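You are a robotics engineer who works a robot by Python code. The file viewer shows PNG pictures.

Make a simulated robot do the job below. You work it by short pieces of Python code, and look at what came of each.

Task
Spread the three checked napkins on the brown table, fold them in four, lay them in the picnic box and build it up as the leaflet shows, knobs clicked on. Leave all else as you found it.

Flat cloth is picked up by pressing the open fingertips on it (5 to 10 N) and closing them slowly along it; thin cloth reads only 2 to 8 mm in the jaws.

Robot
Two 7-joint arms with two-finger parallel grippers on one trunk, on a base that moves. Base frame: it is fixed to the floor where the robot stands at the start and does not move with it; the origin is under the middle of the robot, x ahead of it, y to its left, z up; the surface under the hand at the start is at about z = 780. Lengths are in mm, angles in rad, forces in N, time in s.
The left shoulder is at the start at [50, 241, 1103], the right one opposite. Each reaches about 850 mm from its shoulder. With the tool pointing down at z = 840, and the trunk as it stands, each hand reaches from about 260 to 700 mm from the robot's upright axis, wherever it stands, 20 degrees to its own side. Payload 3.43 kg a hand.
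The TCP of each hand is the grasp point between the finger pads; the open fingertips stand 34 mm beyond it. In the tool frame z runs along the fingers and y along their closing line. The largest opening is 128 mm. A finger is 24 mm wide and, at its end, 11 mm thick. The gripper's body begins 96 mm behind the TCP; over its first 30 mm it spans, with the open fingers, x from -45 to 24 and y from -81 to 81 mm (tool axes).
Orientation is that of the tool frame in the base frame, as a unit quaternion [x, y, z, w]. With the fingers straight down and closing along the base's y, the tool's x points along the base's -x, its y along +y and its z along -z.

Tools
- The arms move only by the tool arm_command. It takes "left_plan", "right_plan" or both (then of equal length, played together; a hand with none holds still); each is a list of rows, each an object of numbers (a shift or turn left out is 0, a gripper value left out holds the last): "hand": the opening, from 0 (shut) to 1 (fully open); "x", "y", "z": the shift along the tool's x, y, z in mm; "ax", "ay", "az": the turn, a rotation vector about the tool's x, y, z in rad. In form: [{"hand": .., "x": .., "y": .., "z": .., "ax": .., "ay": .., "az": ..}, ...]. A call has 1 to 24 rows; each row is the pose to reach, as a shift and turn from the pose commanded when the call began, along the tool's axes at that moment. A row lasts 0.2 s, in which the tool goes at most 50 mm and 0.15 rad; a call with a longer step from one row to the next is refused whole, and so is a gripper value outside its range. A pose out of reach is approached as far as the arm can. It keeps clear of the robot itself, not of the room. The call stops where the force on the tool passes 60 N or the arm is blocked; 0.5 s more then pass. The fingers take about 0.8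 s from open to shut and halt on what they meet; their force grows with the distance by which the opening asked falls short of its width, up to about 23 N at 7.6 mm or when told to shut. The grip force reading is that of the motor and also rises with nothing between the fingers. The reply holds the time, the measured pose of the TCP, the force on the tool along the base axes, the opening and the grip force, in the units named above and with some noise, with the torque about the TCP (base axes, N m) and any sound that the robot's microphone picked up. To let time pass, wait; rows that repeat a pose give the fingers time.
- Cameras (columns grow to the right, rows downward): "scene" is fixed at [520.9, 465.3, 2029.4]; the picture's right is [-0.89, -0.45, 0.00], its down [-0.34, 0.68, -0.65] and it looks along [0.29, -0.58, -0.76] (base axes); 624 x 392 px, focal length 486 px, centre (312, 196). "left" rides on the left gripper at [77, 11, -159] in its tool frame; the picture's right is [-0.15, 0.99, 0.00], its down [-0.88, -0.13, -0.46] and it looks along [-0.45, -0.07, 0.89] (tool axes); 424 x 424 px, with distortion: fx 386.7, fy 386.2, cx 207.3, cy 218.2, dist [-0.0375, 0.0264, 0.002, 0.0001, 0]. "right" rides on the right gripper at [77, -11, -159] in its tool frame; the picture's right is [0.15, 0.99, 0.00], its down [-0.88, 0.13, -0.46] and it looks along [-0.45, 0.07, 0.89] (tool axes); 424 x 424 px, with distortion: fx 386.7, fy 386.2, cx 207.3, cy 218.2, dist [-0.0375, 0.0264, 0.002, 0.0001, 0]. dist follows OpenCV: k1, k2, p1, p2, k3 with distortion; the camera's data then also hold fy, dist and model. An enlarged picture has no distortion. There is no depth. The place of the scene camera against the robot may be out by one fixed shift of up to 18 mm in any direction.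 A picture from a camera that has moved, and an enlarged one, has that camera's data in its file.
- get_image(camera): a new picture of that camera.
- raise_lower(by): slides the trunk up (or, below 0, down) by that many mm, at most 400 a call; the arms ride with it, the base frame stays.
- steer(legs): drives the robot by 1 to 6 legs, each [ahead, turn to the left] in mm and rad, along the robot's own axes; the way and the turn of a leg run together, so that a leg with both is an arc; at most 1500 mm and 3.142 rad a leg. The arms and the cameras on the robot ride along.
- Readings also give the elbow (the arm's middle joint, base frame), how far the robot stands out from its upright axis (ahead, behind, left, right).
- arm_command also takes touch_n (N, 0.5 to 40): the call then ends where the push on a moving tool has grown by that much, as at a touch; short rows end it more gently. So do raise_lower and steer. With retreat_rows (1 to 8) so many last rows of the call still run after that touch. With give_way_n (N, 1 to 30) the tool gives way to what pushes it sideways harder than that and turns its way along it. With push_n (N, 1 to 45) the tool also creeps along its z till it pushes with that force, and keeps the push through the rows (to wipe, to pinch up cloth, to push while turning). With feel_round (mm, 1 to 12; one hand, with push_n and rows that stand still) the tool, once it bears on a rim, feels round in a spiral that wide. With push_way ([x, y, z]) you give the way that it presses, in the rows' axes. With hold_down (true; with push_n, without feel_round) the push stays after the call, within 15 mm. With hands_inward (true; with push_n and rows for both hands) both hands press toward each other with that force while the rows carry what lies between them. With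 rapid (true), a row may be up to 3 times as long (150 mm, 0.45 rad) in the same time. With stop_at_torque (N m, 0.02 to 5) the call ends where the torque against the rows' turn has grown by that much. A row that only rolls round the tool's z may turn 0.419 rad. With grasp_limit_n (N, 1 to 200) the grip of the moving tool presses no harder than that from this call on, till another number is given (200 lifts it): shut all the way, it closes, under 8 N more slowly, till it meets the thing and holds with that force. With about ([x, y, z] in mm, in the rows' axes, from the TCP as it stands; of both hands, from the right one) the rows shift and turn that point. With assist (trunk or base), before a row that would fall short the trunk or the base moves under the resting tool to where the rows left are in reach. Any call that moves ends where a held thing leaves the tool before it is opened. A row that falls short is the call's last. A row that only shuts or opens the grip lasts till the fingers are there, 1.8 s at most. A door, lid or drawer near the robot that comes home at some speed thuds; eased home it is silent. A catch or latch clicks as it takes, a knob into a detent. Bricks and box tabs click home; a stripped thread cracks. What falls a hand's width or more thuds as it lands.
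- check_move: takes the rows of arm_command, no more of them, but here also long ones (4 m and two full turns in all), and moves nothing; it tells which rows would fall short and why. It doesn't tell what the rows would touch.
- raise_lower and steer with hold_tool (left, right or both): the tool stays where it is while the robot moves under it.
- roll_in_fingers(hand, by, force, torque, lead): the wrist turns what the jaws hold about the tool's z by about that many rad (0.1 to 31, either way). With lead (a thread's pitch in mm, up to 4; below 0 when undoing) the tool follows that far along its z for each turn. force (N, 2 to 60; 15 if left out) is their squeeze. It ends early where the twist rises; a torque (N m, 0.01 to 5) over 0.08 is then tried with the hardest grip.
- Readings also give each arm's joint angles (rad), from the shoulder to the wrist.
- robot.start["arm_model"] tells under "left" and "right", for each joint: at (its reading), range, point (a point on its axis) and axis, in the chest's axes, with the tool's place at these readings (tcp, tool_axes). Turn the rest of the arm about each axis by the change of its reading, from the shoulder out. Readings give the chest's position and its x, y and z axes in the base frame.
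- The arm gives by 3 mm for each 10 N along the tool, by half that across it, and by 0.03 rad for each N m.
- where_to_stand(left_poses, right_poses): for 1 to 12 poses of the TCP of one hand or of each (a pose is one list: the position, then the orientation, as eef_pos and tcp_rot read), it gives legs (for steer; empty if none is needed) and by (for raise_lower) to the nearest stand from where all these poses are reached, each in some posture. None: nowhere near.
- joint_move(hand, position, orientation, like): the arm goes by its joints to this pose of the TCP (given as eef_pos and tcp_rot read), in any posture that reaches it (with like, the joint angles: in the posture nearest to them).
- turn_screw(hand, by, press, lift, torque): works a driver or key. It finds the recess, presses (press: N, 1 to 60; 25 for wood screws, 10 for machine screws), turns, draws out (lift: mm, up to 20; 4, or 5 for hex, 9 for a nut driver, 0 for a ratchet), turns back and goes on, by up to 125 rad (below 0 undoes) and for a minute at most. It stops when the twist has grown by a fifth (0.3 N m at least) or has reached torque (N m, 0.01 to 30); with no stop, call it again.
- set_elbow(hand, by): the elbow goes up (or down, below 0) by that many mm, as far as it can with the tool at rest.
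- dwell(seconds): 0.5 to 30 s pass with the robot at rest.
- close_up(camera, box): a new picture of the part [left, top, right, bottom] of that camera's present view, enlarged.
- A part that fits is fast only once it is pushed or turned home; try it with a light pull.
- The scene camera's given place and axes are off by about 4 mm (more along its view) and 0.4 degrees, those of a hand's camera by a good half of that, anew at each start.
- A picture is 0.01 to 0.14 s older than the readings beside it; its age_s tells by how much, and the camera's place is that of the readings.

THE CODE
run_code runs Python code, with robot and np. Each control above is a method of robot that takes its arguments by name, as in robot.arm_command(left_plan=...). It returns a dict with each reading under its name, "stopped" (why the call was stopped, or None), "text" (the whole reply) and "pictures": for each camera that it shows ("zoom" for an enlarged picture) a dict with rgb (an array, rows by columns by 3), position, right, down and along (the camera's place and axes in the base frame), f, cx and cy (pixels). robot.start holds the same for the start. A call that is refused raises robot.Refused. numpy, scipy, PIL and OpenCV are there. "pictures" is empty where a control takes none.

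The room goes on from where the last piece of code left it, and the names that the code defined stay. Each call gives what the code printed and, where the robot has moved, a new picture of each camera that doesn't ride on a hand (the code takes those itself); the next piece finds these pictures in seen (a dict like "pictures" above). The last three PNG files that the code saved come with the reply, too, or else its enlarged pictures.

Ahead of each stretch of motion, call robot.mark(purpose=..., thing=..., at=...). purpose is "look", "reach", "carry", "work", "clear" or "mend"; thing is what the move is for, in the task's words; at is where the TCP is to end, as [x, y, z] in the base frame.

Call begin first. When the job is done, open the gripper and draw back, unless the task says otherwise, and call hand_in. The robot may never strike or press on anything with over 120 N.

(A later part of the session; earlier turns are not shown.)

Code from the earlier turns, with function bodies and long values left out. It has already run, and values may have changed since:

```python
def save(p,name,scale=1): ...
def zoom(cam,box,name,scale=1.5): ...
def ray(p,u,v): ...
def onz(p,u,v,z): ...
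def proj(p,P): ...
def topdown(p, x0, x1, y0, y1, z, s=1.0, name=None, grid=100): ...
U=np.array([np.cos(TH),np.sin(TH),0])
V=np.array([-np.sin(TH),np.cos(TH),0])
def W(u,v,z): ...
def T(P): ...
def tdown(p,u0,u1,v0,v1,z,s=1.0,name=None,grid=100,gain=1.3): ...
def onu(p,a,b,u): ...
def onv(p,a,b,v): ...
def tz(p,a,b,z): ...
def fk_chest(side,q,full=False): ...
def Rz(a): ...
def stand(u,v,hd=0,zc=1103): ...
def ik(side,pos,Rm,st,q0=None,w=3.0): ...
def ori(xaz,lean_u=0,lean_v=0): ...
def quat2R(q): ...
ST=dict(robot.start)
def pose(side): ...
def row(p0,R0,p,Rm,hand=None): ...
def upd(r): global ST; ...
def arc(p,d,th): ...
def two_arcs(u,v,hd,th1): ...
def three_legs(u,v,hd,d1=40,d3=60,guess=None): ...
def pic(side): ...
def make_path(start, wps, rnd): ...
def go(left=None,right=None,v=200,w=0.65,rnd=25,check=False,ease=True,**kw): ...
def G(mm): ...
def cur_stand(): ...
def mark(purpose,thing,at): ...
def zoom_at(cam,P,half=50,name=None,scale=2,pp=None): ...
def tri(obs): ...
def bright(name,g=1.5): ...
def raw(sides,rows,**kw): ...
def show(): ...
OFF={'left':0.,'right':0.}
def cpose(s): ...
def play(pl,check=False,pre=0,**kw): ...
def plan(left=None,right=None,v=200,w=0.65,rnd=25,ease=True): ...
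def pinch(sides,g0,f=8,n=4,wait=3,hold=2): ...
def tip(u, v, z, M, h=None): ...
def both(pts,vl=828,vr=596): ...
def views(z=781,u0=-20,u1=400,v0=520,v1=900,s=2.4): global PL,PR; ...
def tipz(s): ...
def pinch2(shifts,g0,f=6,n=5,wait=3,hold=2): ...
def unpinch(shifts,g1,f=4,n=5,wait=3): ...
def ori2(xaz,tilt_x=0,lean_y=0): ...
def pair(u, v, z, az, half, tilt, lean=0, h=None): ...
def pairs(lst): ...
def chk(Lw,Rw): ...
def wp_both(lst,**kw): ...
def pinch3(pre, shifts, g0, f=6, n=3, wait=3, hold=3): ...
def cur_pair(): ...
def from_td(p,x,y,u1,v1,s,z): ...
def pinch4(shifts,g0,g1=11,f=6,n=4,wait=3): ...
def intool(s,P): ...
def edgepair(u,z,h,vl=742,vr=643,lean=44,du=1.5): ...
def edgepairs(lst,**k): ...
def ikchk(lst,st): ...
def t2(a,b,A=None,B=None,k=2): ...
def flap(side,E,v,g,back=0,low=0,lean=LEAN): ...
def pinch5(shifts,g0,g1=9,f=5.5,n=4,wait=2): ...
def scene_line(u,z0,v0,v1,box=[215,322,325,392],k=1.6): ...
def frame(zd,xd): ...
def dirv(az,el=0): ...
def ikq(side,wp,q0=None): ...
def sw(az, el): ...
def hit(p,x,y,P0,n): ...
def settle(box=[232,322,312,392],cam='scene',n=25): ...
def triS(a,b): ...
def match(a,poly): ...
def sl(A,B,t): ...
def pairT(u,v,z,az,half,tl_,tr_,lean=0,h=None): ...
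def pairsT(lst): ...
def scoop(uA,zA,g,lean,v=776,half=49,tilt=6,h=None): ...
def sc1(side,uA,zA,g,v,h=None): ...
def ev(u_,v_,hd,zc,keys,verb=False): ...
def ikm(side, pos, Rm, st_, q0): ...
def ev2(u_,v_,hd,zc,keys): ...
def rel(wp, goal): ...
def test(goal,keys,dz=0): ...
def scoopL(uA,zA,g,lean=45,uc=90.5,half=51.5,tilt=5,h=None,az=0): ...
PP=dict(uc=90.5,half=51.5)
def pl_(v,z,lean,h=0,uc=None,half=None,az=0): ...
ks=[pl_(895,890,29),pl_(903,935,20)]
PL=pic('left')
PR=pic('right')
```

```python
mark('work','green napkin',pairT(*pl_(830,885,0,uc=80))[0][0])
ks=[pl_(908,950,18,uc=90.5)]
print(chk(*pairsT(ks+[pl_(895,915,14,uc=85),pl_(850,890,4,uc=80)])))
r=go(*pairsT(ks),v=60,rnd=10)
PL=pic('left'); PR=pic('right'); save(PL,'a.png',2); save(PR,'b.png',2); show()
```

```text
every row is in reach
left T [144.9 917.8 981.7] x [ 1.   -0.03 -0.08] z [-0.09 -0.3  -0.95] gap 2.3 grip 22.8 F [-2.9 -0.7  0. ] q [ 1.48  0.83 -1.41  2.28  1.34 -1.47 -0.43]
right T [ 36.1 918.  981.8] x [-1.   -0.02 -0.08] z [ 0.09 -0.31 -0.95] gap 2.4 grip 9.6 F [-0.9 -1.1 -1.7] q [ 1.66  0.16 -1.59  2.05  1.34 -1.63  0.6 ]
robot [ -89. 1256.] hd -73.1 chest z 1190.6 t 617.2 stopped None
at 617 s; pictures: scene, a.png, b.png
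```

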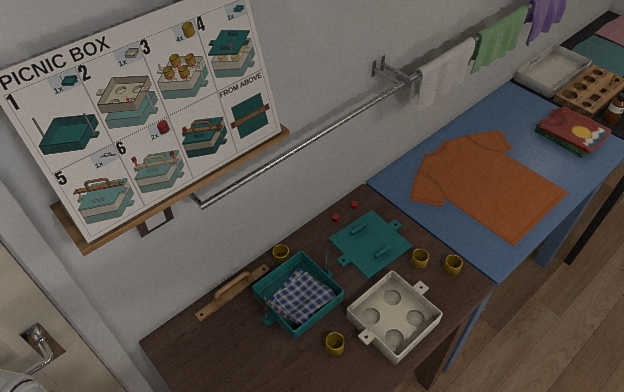

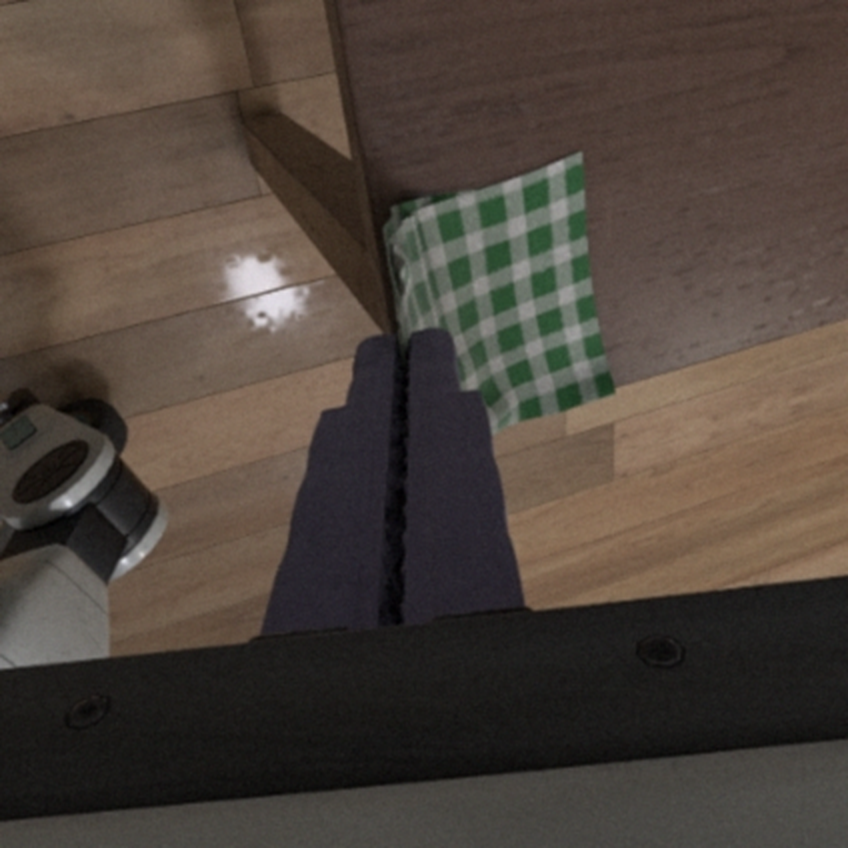

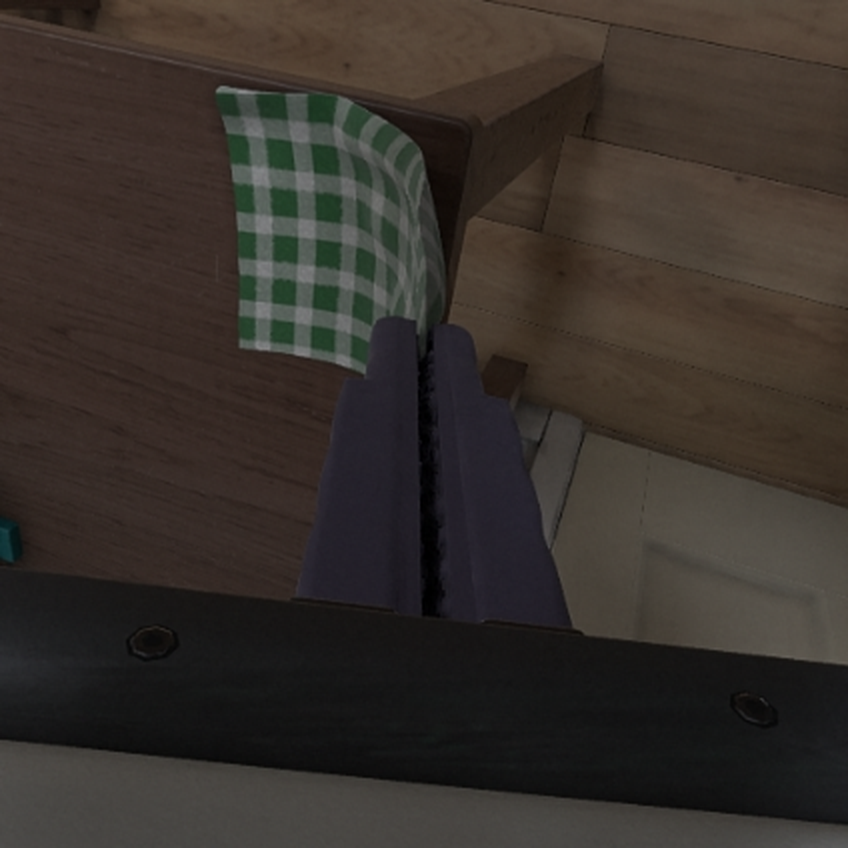

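```python
fc=t2((582,152),(239,347))[0]; nc=t2((615,393),(218,88))[0]; print(fc,nc)
mark('work','green napkin',pairT(*pl_(800,835,-6,uc=75))[0][0])
ks=[pl_(893,918,14,uc=86),pl_(850,885,4,uc=80),pl_(803,838,-7,uc=75,az=1)]
print(chk(*pairsT(ks+[pl_(772,797,-14,uc=74,az=1.5),pl_(750,815,-12,uc=74)])))
r=go(*pairsT(ks),v=90,rnd=15)
PL=pic('left'); PR=pic('right'); save(PL,'a.png',2); save(PR,'b.png',2); show()
```

```text
[142.42 764.49 783.09] [  8.48 754.65 792.84]
every row is in reach
left T [129.4 800.2 871.5] x [ 1.    0.03 -0.08] z [-0.08  0.12 -0.99] gap 2.2 grip 23.2 F [-0.5 -0.4 -0.7] q [ 1.36  0.32 -1.52  1.28  1.52 -1.54 -0.88]
right T [ 20.6 798.8 871.5] x [-1.   -0.01 -0.09] z [ 0.08  0.12 -0.99] gap 2.4 grip 9.6 F [-0.4  0.7  2.4] q [ 1.4   0.32 -1.6   1.44  1.56 -1.4  -0.19]
robot [ -89. 1256.] hd -73.1 chest z 1190.2 t 619.9 stopped None
at 620 s; pictures: scene, a.png, b.png
```

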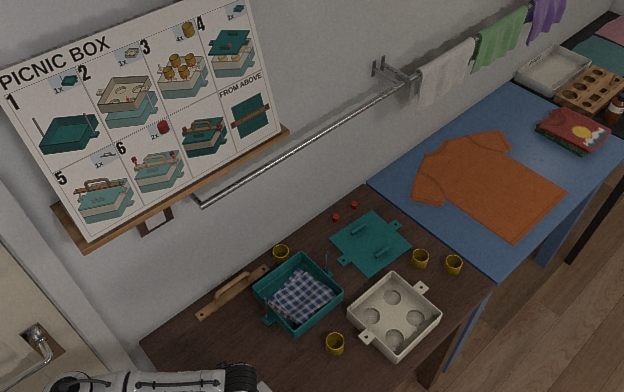

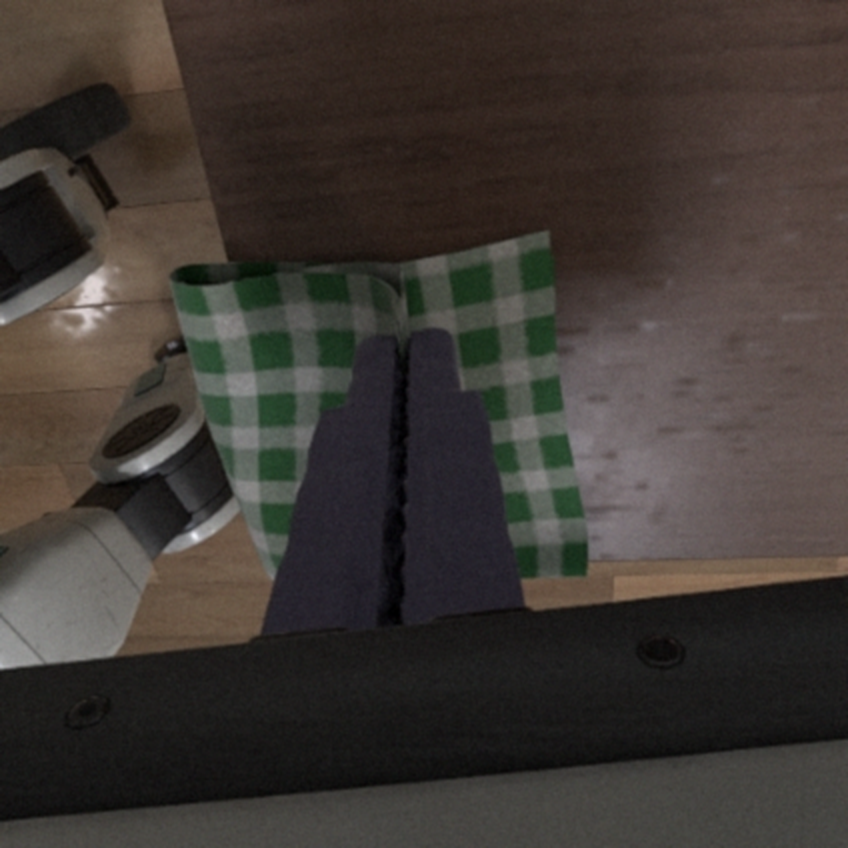

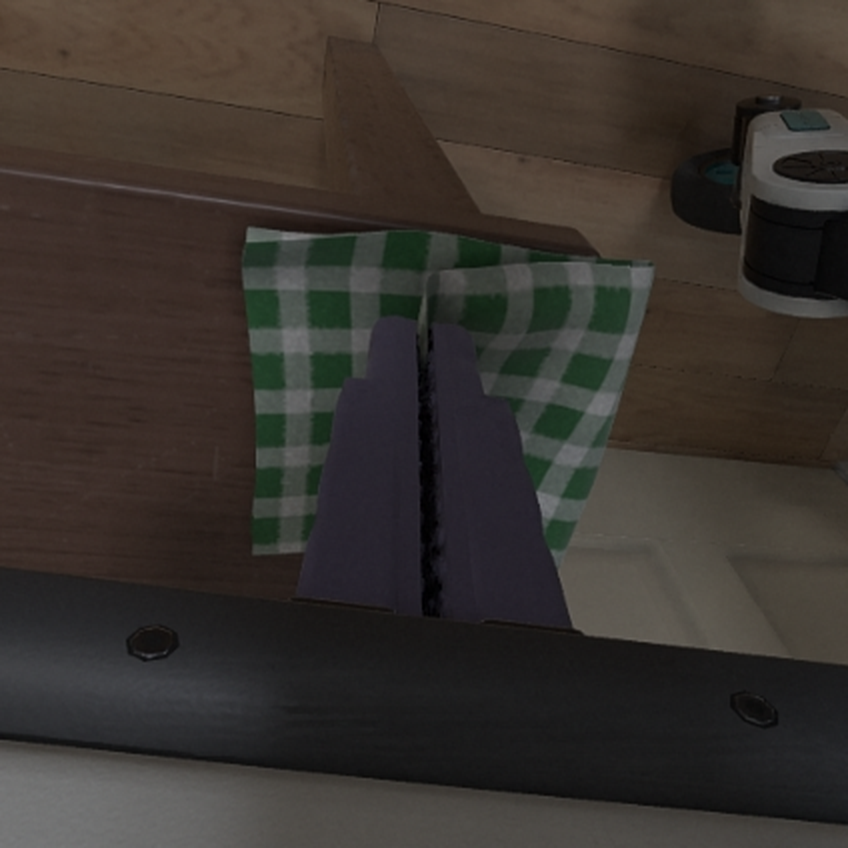

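```python
fc=t2((548,231),(252,555)); nc=t2((587,575),(246,227)); print(fc,nc)
print('fold far',tz(PL,171/2,275/2,788).round(1),'fold near',tz(PR,654/2,264/2,788).round(1))
print('mid end',tz(PL,560/2,390/2,783).round(1),tz(PR,254/2,400/2,783).round(1))
zoom_at('left',W(130,800,825),45,'a.png',2,PL); zoom_at('right',W(20,800,830),45,'b.png',2,PR)
```

```text
(array([142.07, 764.71, 782.95]), [1.6, 1.6]) (array([  6.39, 755.2 , 791.53]), [1.3, 1.3])
fold far [140.6 889.9 788. ] fold near [  2.  884.9 788. ]
mid end [ 85.2 764.3 783. ] [ 70.6 759.7 783. ]
at 620 s; pictures: a.png, b.png
```

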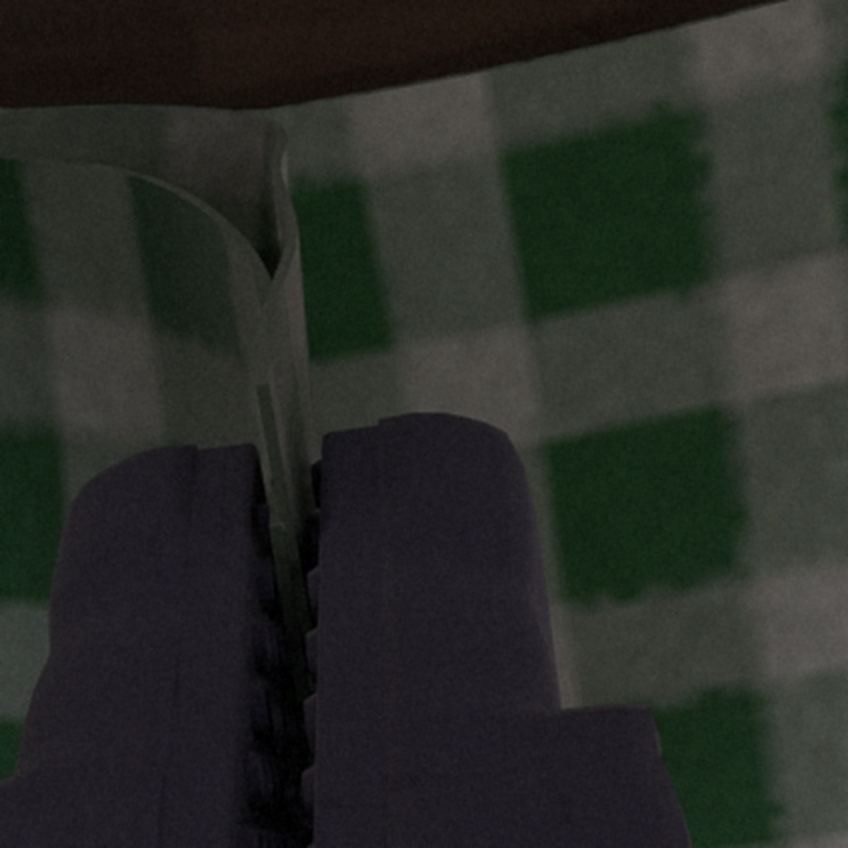

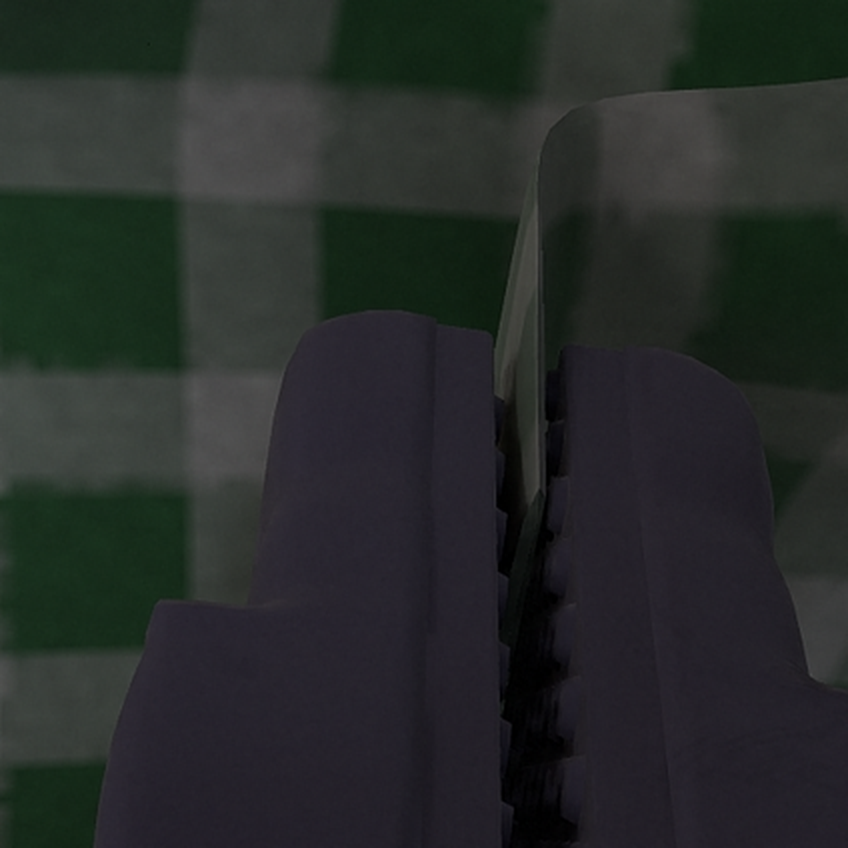

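```python
mark('work','green napkin',pairT(*pl_(779,795,-15,uc=72.5,az=3.5))[0][0])
ks=[pl_(784,810,-12,uc=73,az=3),pl_(778,795,-15,uc=72.5,az=3.5)]
rel_=[pl_(770,799,-15,G(22),uc=73,az=3.5),pl_(762,812,-13,G(28),uc=73.5,az=3.5),pl_(775,850,-4,G(36),uc=73,az=2)]
print(chk(*pairsT(ks+rel_)))
r=go(*pairsT(ks),v=70,rnd=8); show()
PL0=pic('left'); save(PL0,'c.png',2)
mark('clear','green napkin',pairT(*rel_[-1])[0][0])
r=go(*pairsT(rel_),v=[25,50,100],rnd=5,pre=1); show()
PL=pic('left'); PR=pic('right'); save(PL,'a.png',2); save(PR,'b.png',2)
```

```text
every row is in reach
left T [127.5 772.6 828.1] x [ 0.99  0.08 -0.08] z [-0.1   0.25 -0.96] gap 2.3 grip 22.9 F [-1.4 -0.4  0.5] q [ 1.31  0.07 -1.52  0.76  1.56 -1.59 -1.11]
right T [ 18.4 765.2 828.3] x [-1.   -0.04 -0.08] z [ 0.07  0.26 -0.96] gap 2.4 grip 10.0 F [1.3 1.1 0.3] q [ 1.31  0.21 -1.58  1.05  1.65 -1.44 -0.51]
robot [ -89. 1256.] hd -73.1 chest z 1190.2 t 621.5 stopped None
left T [127.8 773.8 884.1] x [ 1.    0.04 -0.09] z [-0.09  0.07 -0.99] gap 34.9 grip 0.0 F [-0.9 -0.2 -1.2] q [ 1.4   0.27 -1.52  1.19  1.53 -1.52 -0.91]
right T [ 19.1 770.9 883.9] x [-1.   -0.02 -0.09] z [ 0.09  0.07 -0.99] gap 34.4 grip 0.0 F [-1.6  1.   0.5] q [ 1.44  0.32 -1.61  1.39  1.56 -1.4  -0.24]
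robot [ -89. 1256.] hd -73.1 chest z 1190.2 t 623.7 stopped None
at 624 s; pictures: scene, c.png, a.png, b.png
```

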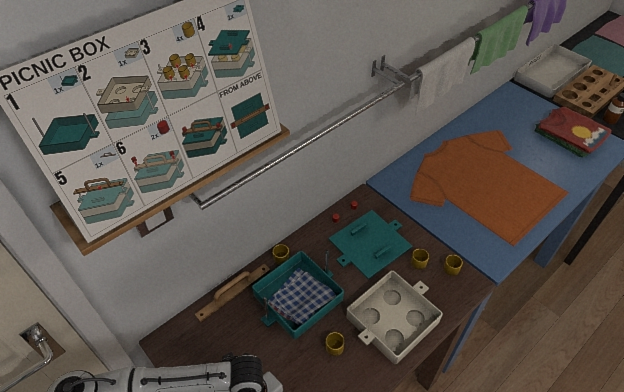

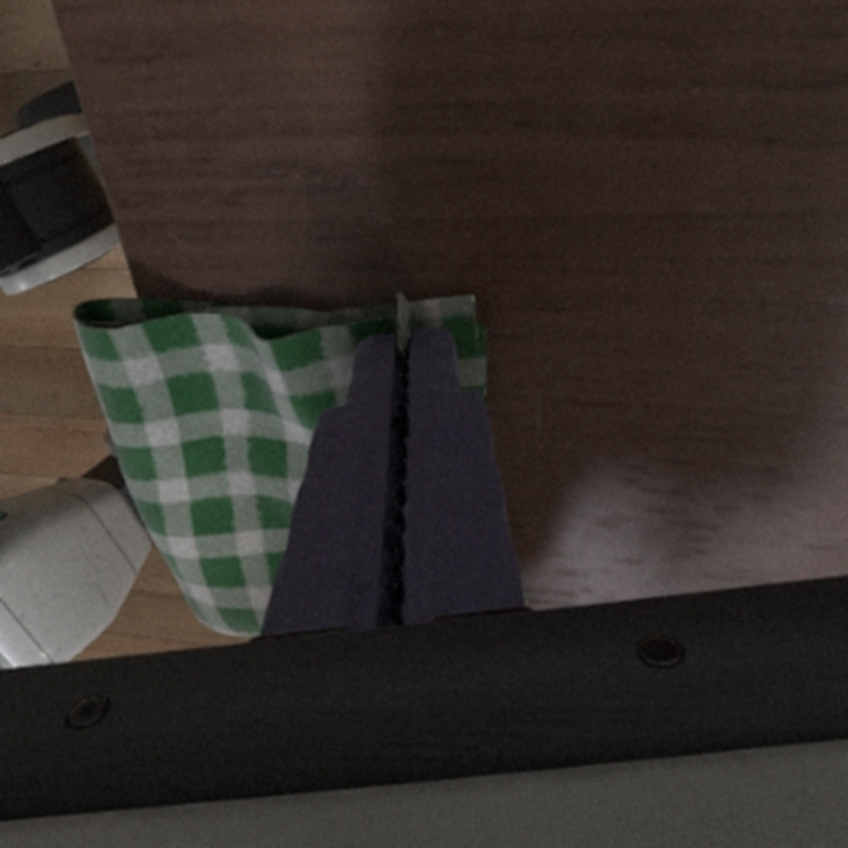

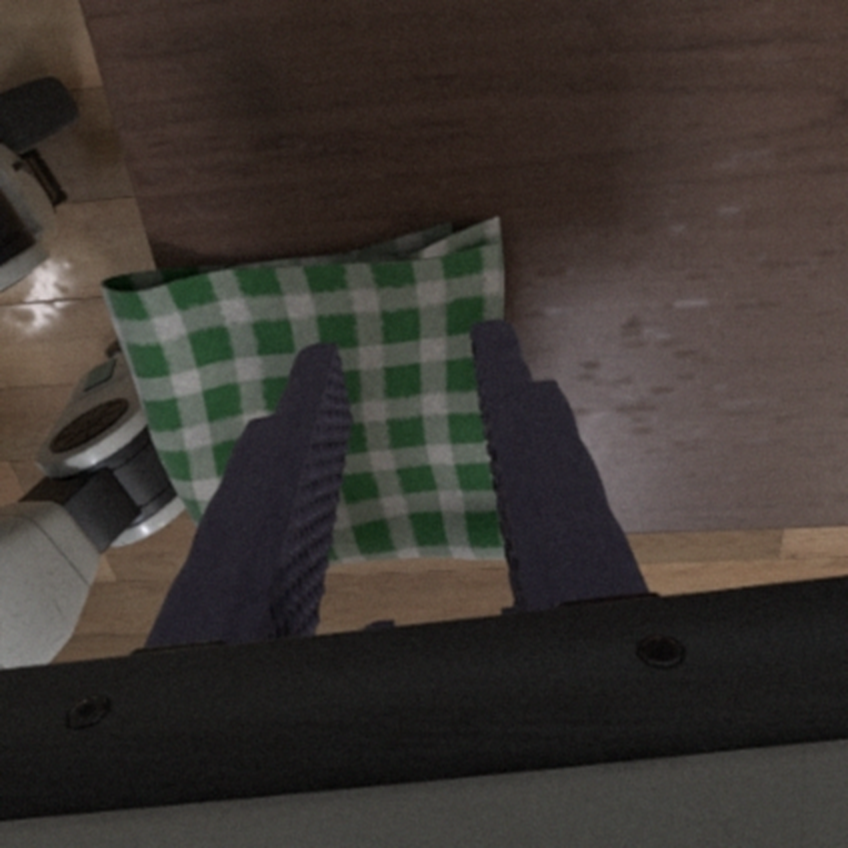

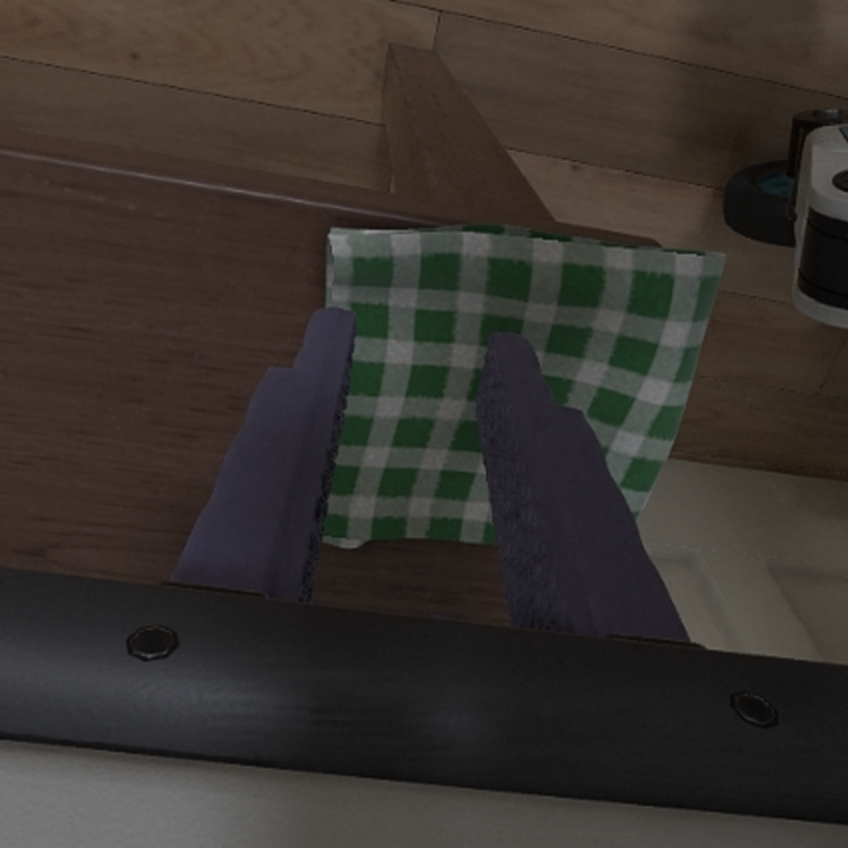

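```python
zoom('left',[150,80,270,200],'a.png',2); zoom('right',[140,215,240,315],'b.png',2)
print('fold far',tz(PL,103/2,282/2,788).round(1),'fold near',tz(PR,725/2,255/2,788).round(1))
print('far corner',tz(PL,500/2,216/2,783).round(1),tz(PL,452/2,224/2,786).round(1),'near',tz(PR,330/2,228/2,795).round(1))
for x,y in [(150,420),(195,520)]: print(tz(PL,x/2,y/2,786).round(1))
for x,y in [(690,390),(640,515)]: print(tz(PR,x/2,y/2,786).round(1))
```

```text
fold far [133.5 889.  788. ] fold near [ -4.2 879.4 788. ]
far corner [142.4 750.7 783. ] [142.1 766.4 786. ] near [  5.8 746.5 795. ]
[ 75.6 889.9 786. ]
[ 25.4 885.2 786. ]
[ 49.  887.9 786. ]
[109.7 888.9 786. ]
at 624 s; pictures: a.png, b.png
```

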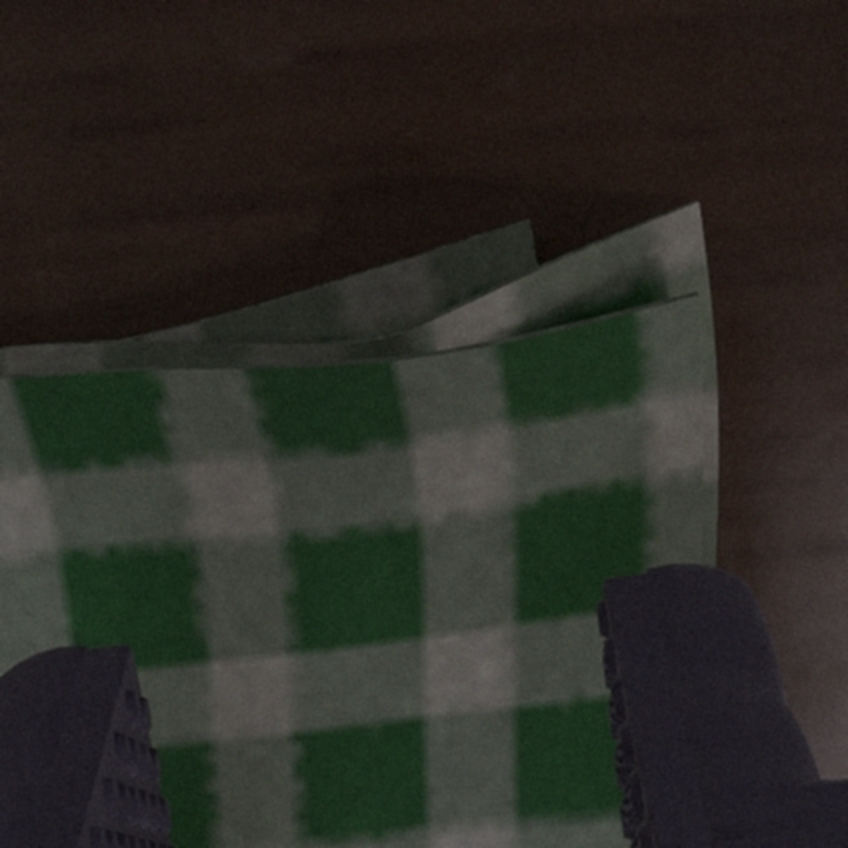

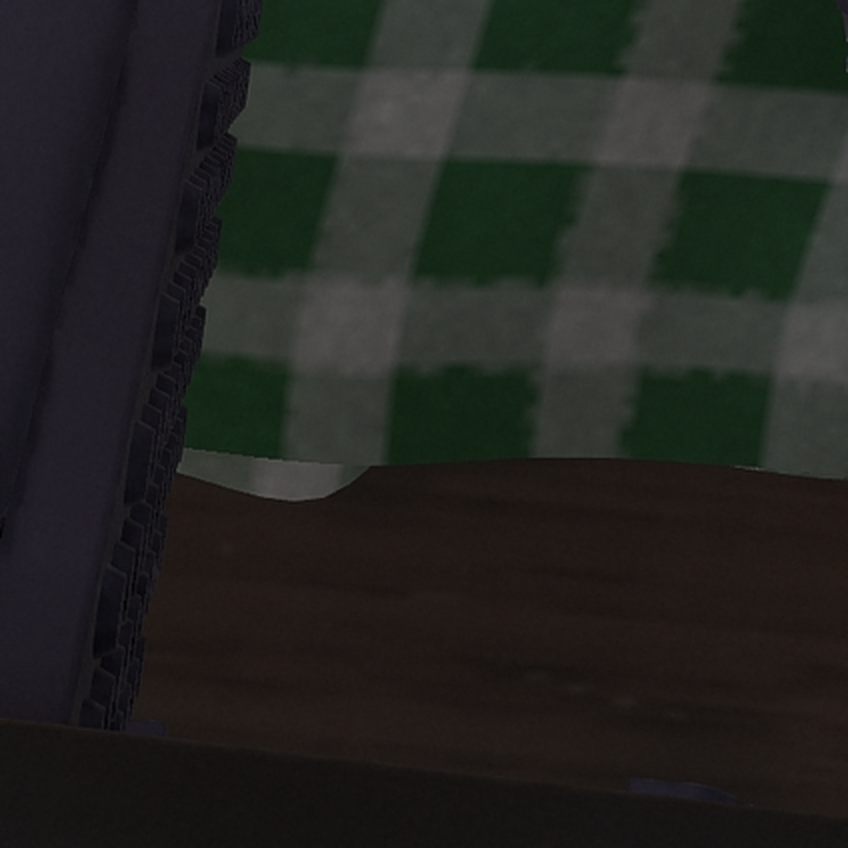

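```python
mark('work','green napkin',pairT(*pl_(835,785,6,G(30),uc=72,half=50))[0][0])
ks=[pl_(815,815,3,G(30),uc=72,half=50,az=2),pl_(826,790,6,G(30),uc=72,half=50,az=2)]
r=go(*pairsT(ks),v=[120,70],rnd=10)
args={}
for s,dv in (('left',7.5),('right',11.5)):
    p0,R0=pose(s); d=R0.T@(V*dv+U*2)
    args[s+'_plan']=[{'z':0.0}]*3+[dict(x=float(d[0]*k),y=float(d[1]*k),z=float(d[2]*k)) for k in (0.3,0.7,1,1)]
r=upd(robot.arm_command(**args,push_n=5)); print(r['stopped'],tipz('left'),tipz('right')); OFF['left']=OFF['right']=2.0
show()
K=dict(uc=71,half=50,tilt=6)
mark('reach','green napkin',pairT(*scoopL(0,784,9,**K))[0][0])
ks=[pl_(836,803,8,G(30),uc=72,half=50),pl_(870,820,28,G(44),uc=71,half=50),scoopL(-40,792,52,**K)]
print(chk(*pairsT(ks+[scoopL(-33,764,50,**K),scoopL(-7,764,50,**K)])))
r=go(*pairsT(ks),v=[60,130,100],rnd=8); show()
PL=pic('left'); PR=pic('right'); save(PL,'a.png',2); save(PR,'b.png',2)
```

```text
None 786.6228995914969 785.8234377562736
left T [125.8 836.4 820.3] x [ 1.    0.02 -0.09] z [-0.09 -0.11 -0.99] gap 31.4 grip 0.2 F [-3.  -3.2  5.7] q [ 1.26  0.51 -1.6   1.66  1.25 -1.29 -0.64]
right T [ 20.9 836.8 819.5] x [-1.   -0.04 -0.09] z [ 0.09 -0.1  -0.99] gap 29.8 grip 0.0 F [ 0.6 -1.   6.2] q [ 1.35  0.32 -1.75  1.7   1.21 -1.28  0.14]
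robot [ -89. 1256.] hd -73.1 chest z 1190.3 t 627.1 stopped None
every row is in reach
left T [124.6 924.8 832.7] x [ 0.99 -0.07 -0.07] z [-0.1 -0.7 -0.7] gap 50.9 grip 0.1 F [-2.5  1.   1.2] q [ 0.93  0.89 -1.77  2.36 -0.01 -1.15 -0.09]
right T [ 17.5 923.6 833.9] x [-0.99 -0.07 -0.07] z [ 0.1  -0.7  -0.71] gap 52.4 grip 0.0 F [-1.7  0.8 -2.5] q [ 1.31 -0.05 -2.09  2.04  0.56 -1.85  0.92]
robot [ -89. 1256.] hd -73.1 chest z 1189.5 t 629.4 stopped None
at 629 s; pictures: scene, a.png, b.png
```

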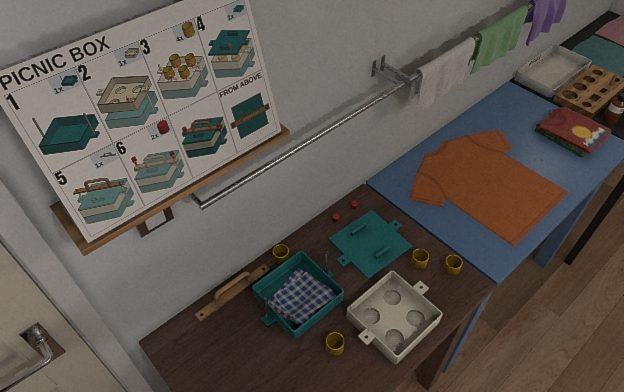

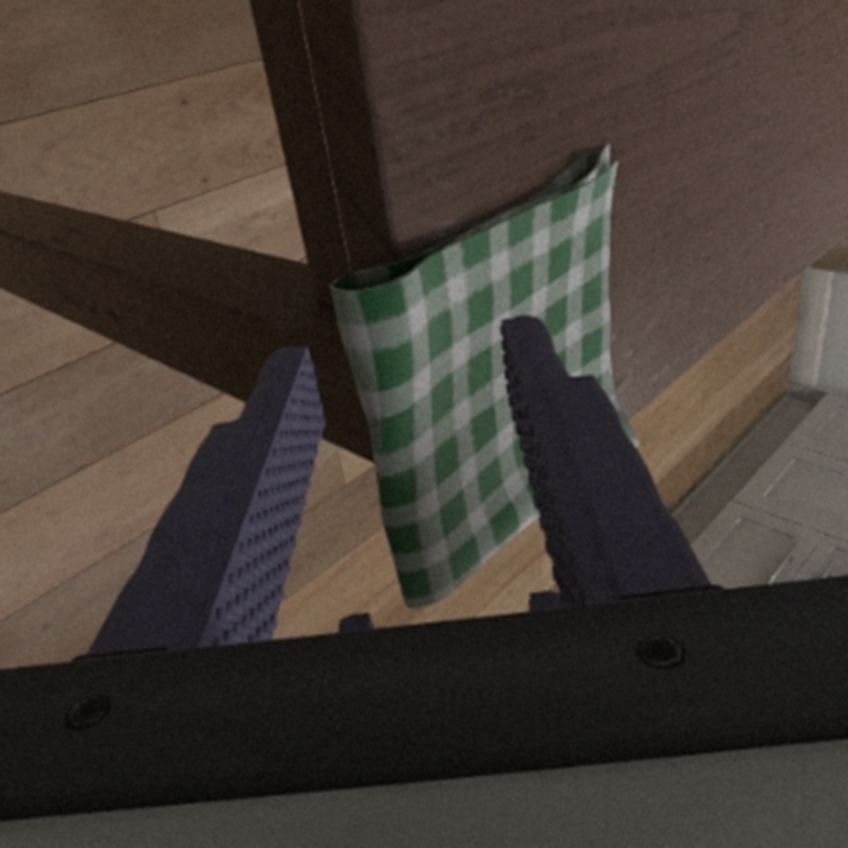

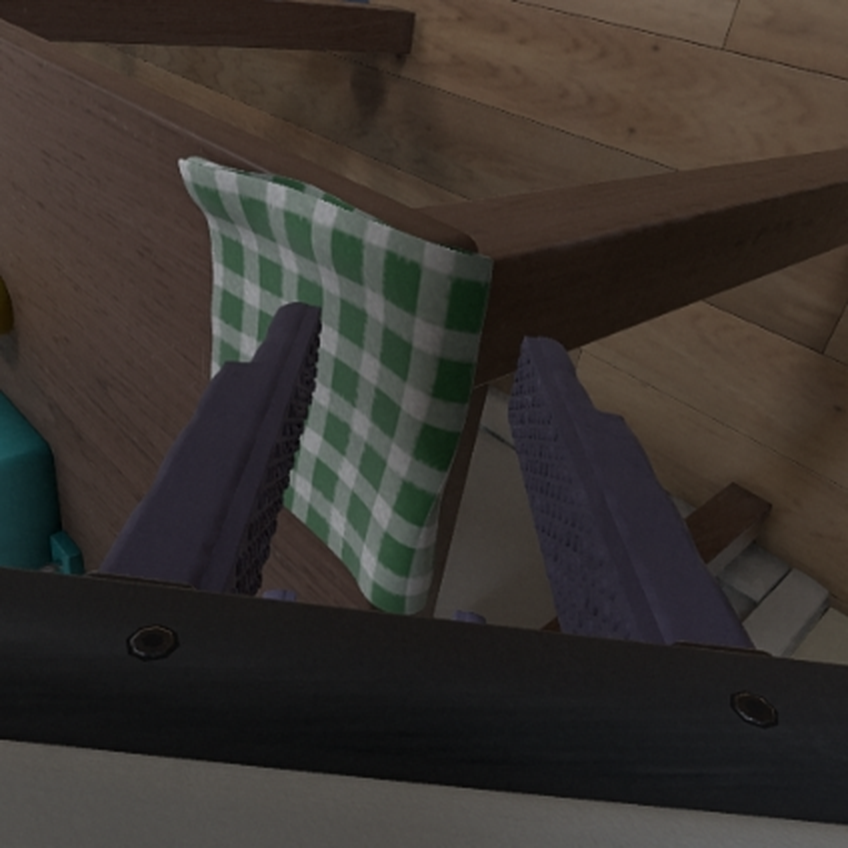

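```python
a=t2((333,288),(418,610)); b=t2((410,603),(490,260)); print(a,b)
uc=(a[0][0]+b[0][0])/2; K=dict(uc=uc,half=50,tilt=6); print(uc)
if 880<a[0][1]<903 and 880<b[0][1]<903 and 60<uc<80:
    mark('reach','green napkin',pairT(*scoopL(1,784,12,**K))[0][0])
    ks=[scoopL(-34,764,56,**K),scoopL(-8,764,56,**K)]
    r=go(*pairsT(ks),v=[90,60],rnd=8); show()
    PL=pic('left'); PR=pic('right'); save(PL,'a.png',2); save(PR,'b.png',2)
```

```text
(array([136.45, 896.87, 778.1 ]), [2.0, 2.0]) (array([  0.27, 890.29, 772.37]), [0.7, 0.7])
68.36254710795285
left T [123.  888.8 808.2] x [ 1.   -0.07 -0.07] z [-0.1  -0.7  -0.71] gap 55.9 grip 0.1 F [-3.6  0.4  1.3] q [ 0.95  0.81 -1.77  2.2   0.03 -1.08 -0.08]
right T [ 15.  890.  807.9] x [-0.99 -0.07 -0.07] z [ 0.1  -0.7  -0.71] gap 55.4 grip 0.0 F [-1.6  1.5 -3.8] q [ 1.31  0.   -2.15  1.96  0.5  -1.72  0.89]
robot [ -89. 1256.] hd -73.1 chest z 1191.2 t 631.0 stopped None
at 631 s; pictures: scene, a.png, b.png
```

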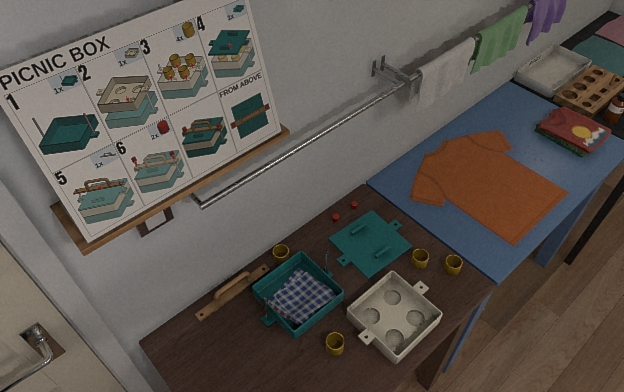

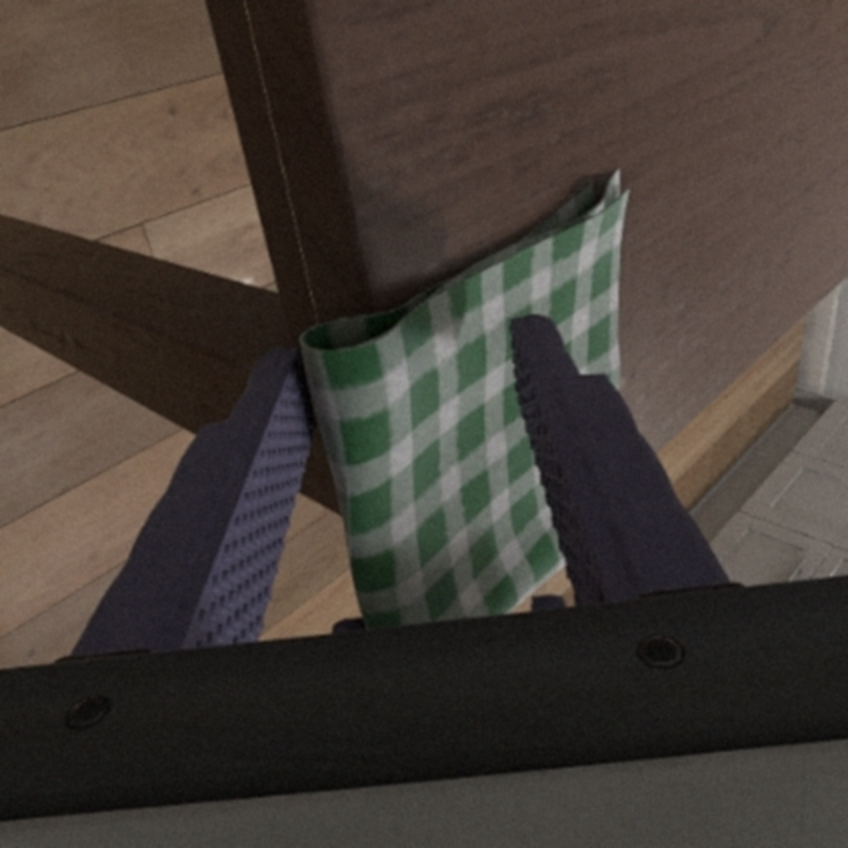

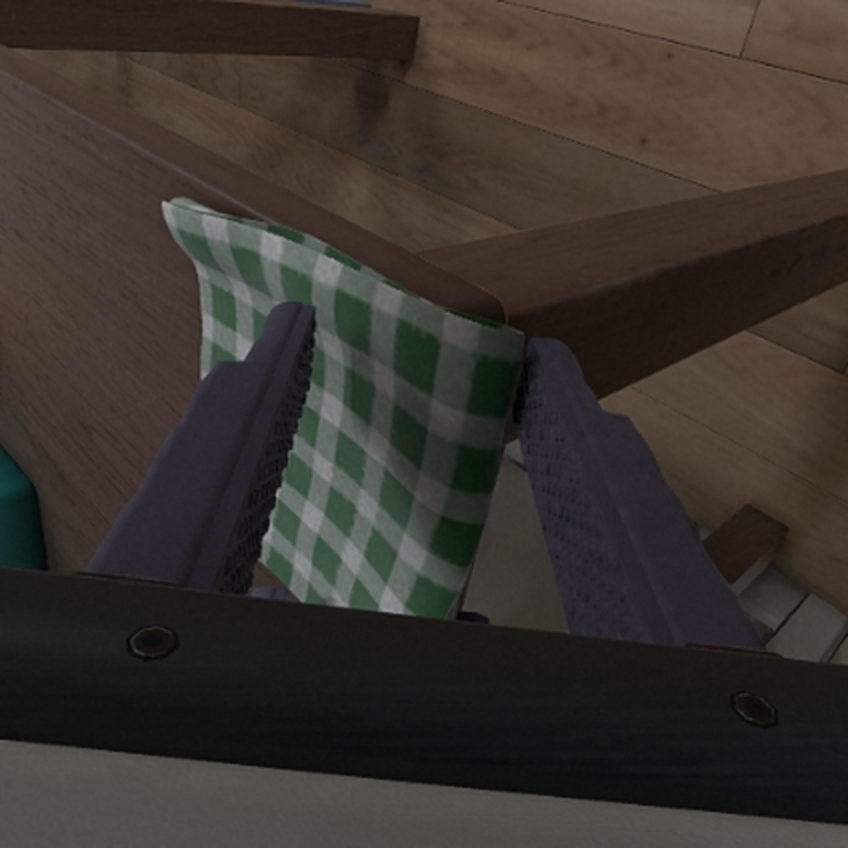

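```python
ks=[scoopL(-4.5,772,48,**K),scoopL(-2,779.5,30,**K),scoopL(1.5,784,11,**K)]
r=go(*pairsT(ks),v=24,rnd=3)
r=raw(['left','right'],[{'hand':0.0}]); show()
PL=pic('left'); save(PL,'c.png',2)
if min(ST['left_finger_gap'],ST['right_finger_gap'])>3.5:
    mark('carry','green napkin',pairT(70,865,900,0,50,6,6,28,0)[0][0])
    ks=[(uc,872,815,0,50,6,6,43,0),(uc,862,880,0,50,6,6,32,0)]
    r=go(*pairsT(ks),v=110,rnd=10); show()
PL=pic('left'); PR=pic('right'); save(PL,'a.png',2); save(PR,'b.png',2)
```

```text
left T [121.4 895.1 813.1] x [ 0.99 -0.08 -0.08] z [-0.11 -0.71 -0.69] gap 3.4 grip 23.0 F [-4.2 -0.5  4. ] q [ 0.94  0.83 -1.77  2.23 -0.   -1.08 -0.07]
right T [ 14.8 895.2 812. ] x [-0.99 -0.08 -0.07] z [ 0.11 -0.71 -0.7 ] gap 11.0 grip 22.7 F [-3.4  0.6 -2.3] q [ 1.31 -0.01 -2.15  1.97  0.5  -1.75  0.9 ]
robot [ -89. 1256.] hd -73.1 chest z 1191.2 t 633.7 stopped None
at 634 s; pictures: scene, c.png, a.png, b.png
```

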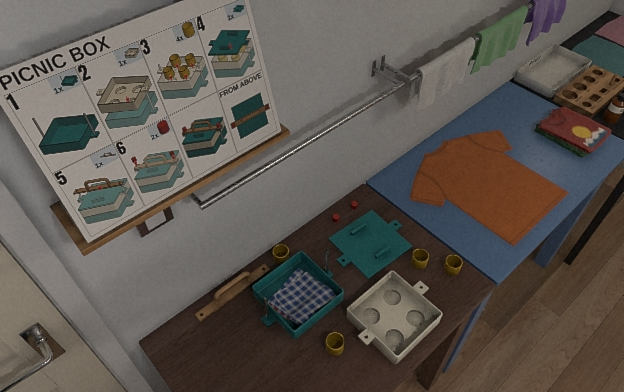

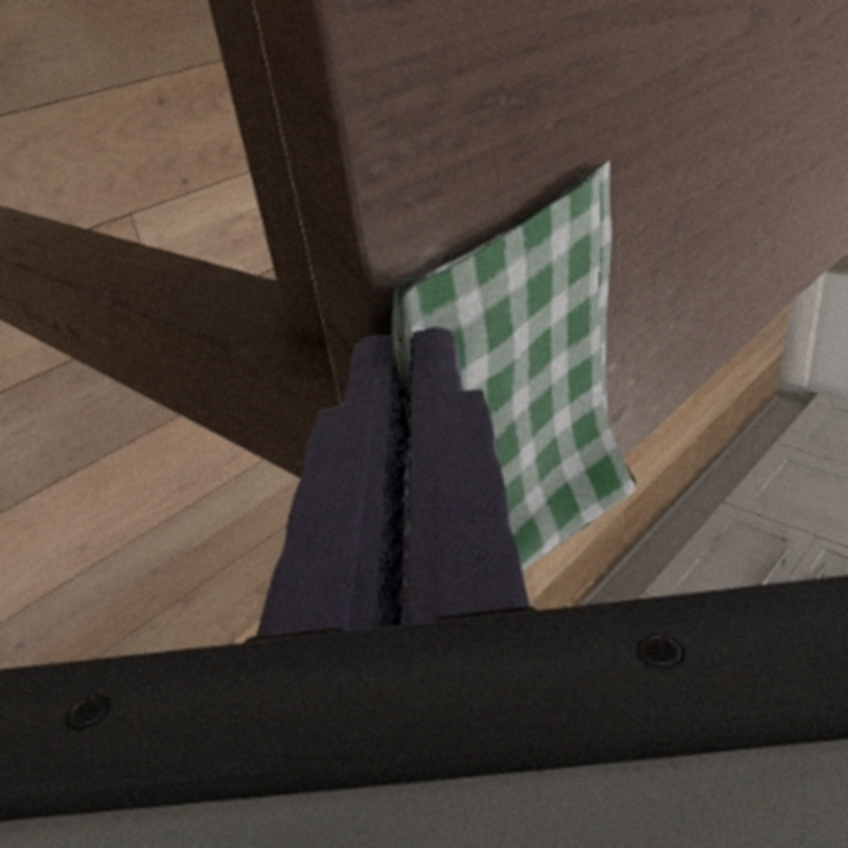

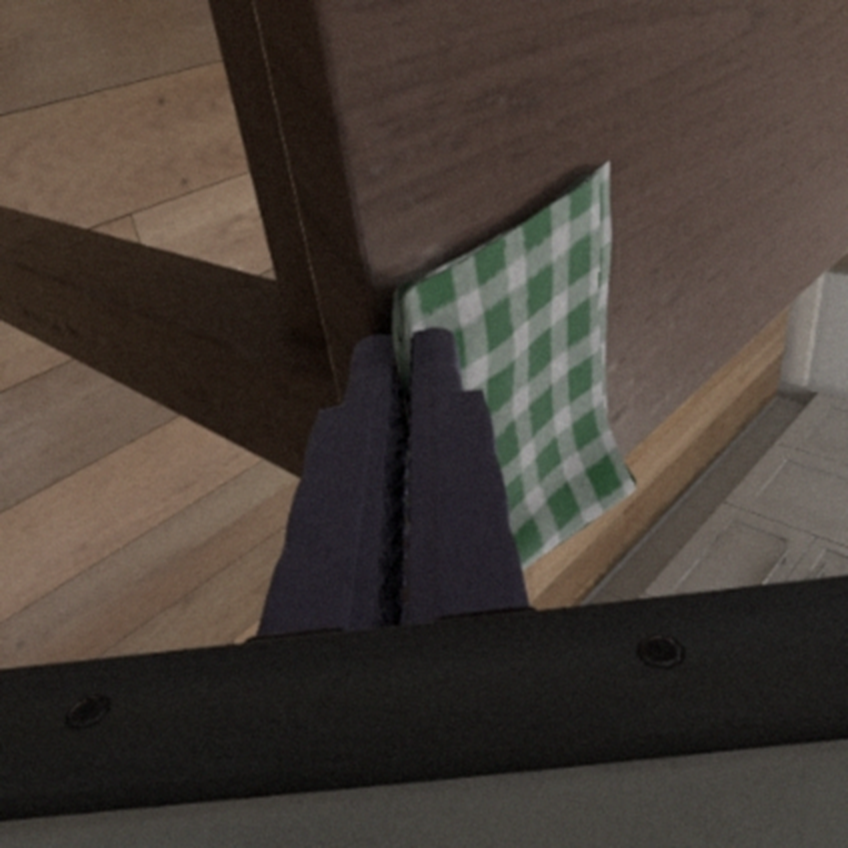

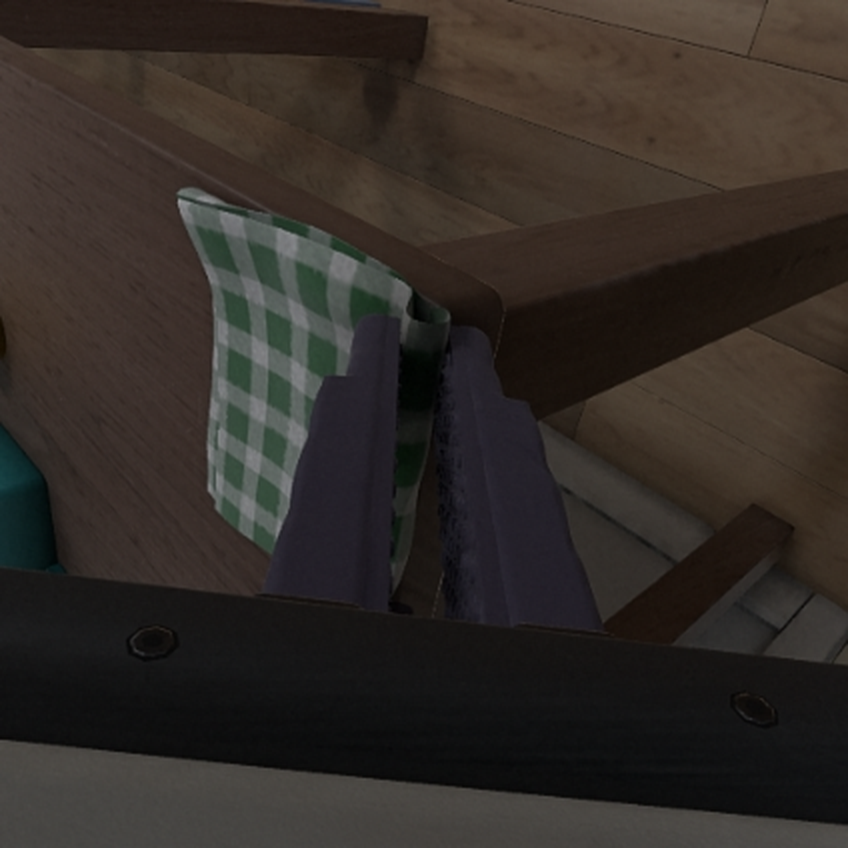

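```python
zoom('right',[165,120,265,220],'a.png',2); bright('a.png',2.2); zoom('left',[150,125,250,225],'b.png',2); bright('b.png',1.5)
```

```text
at 634 s; pictures: a.png, b.png
```

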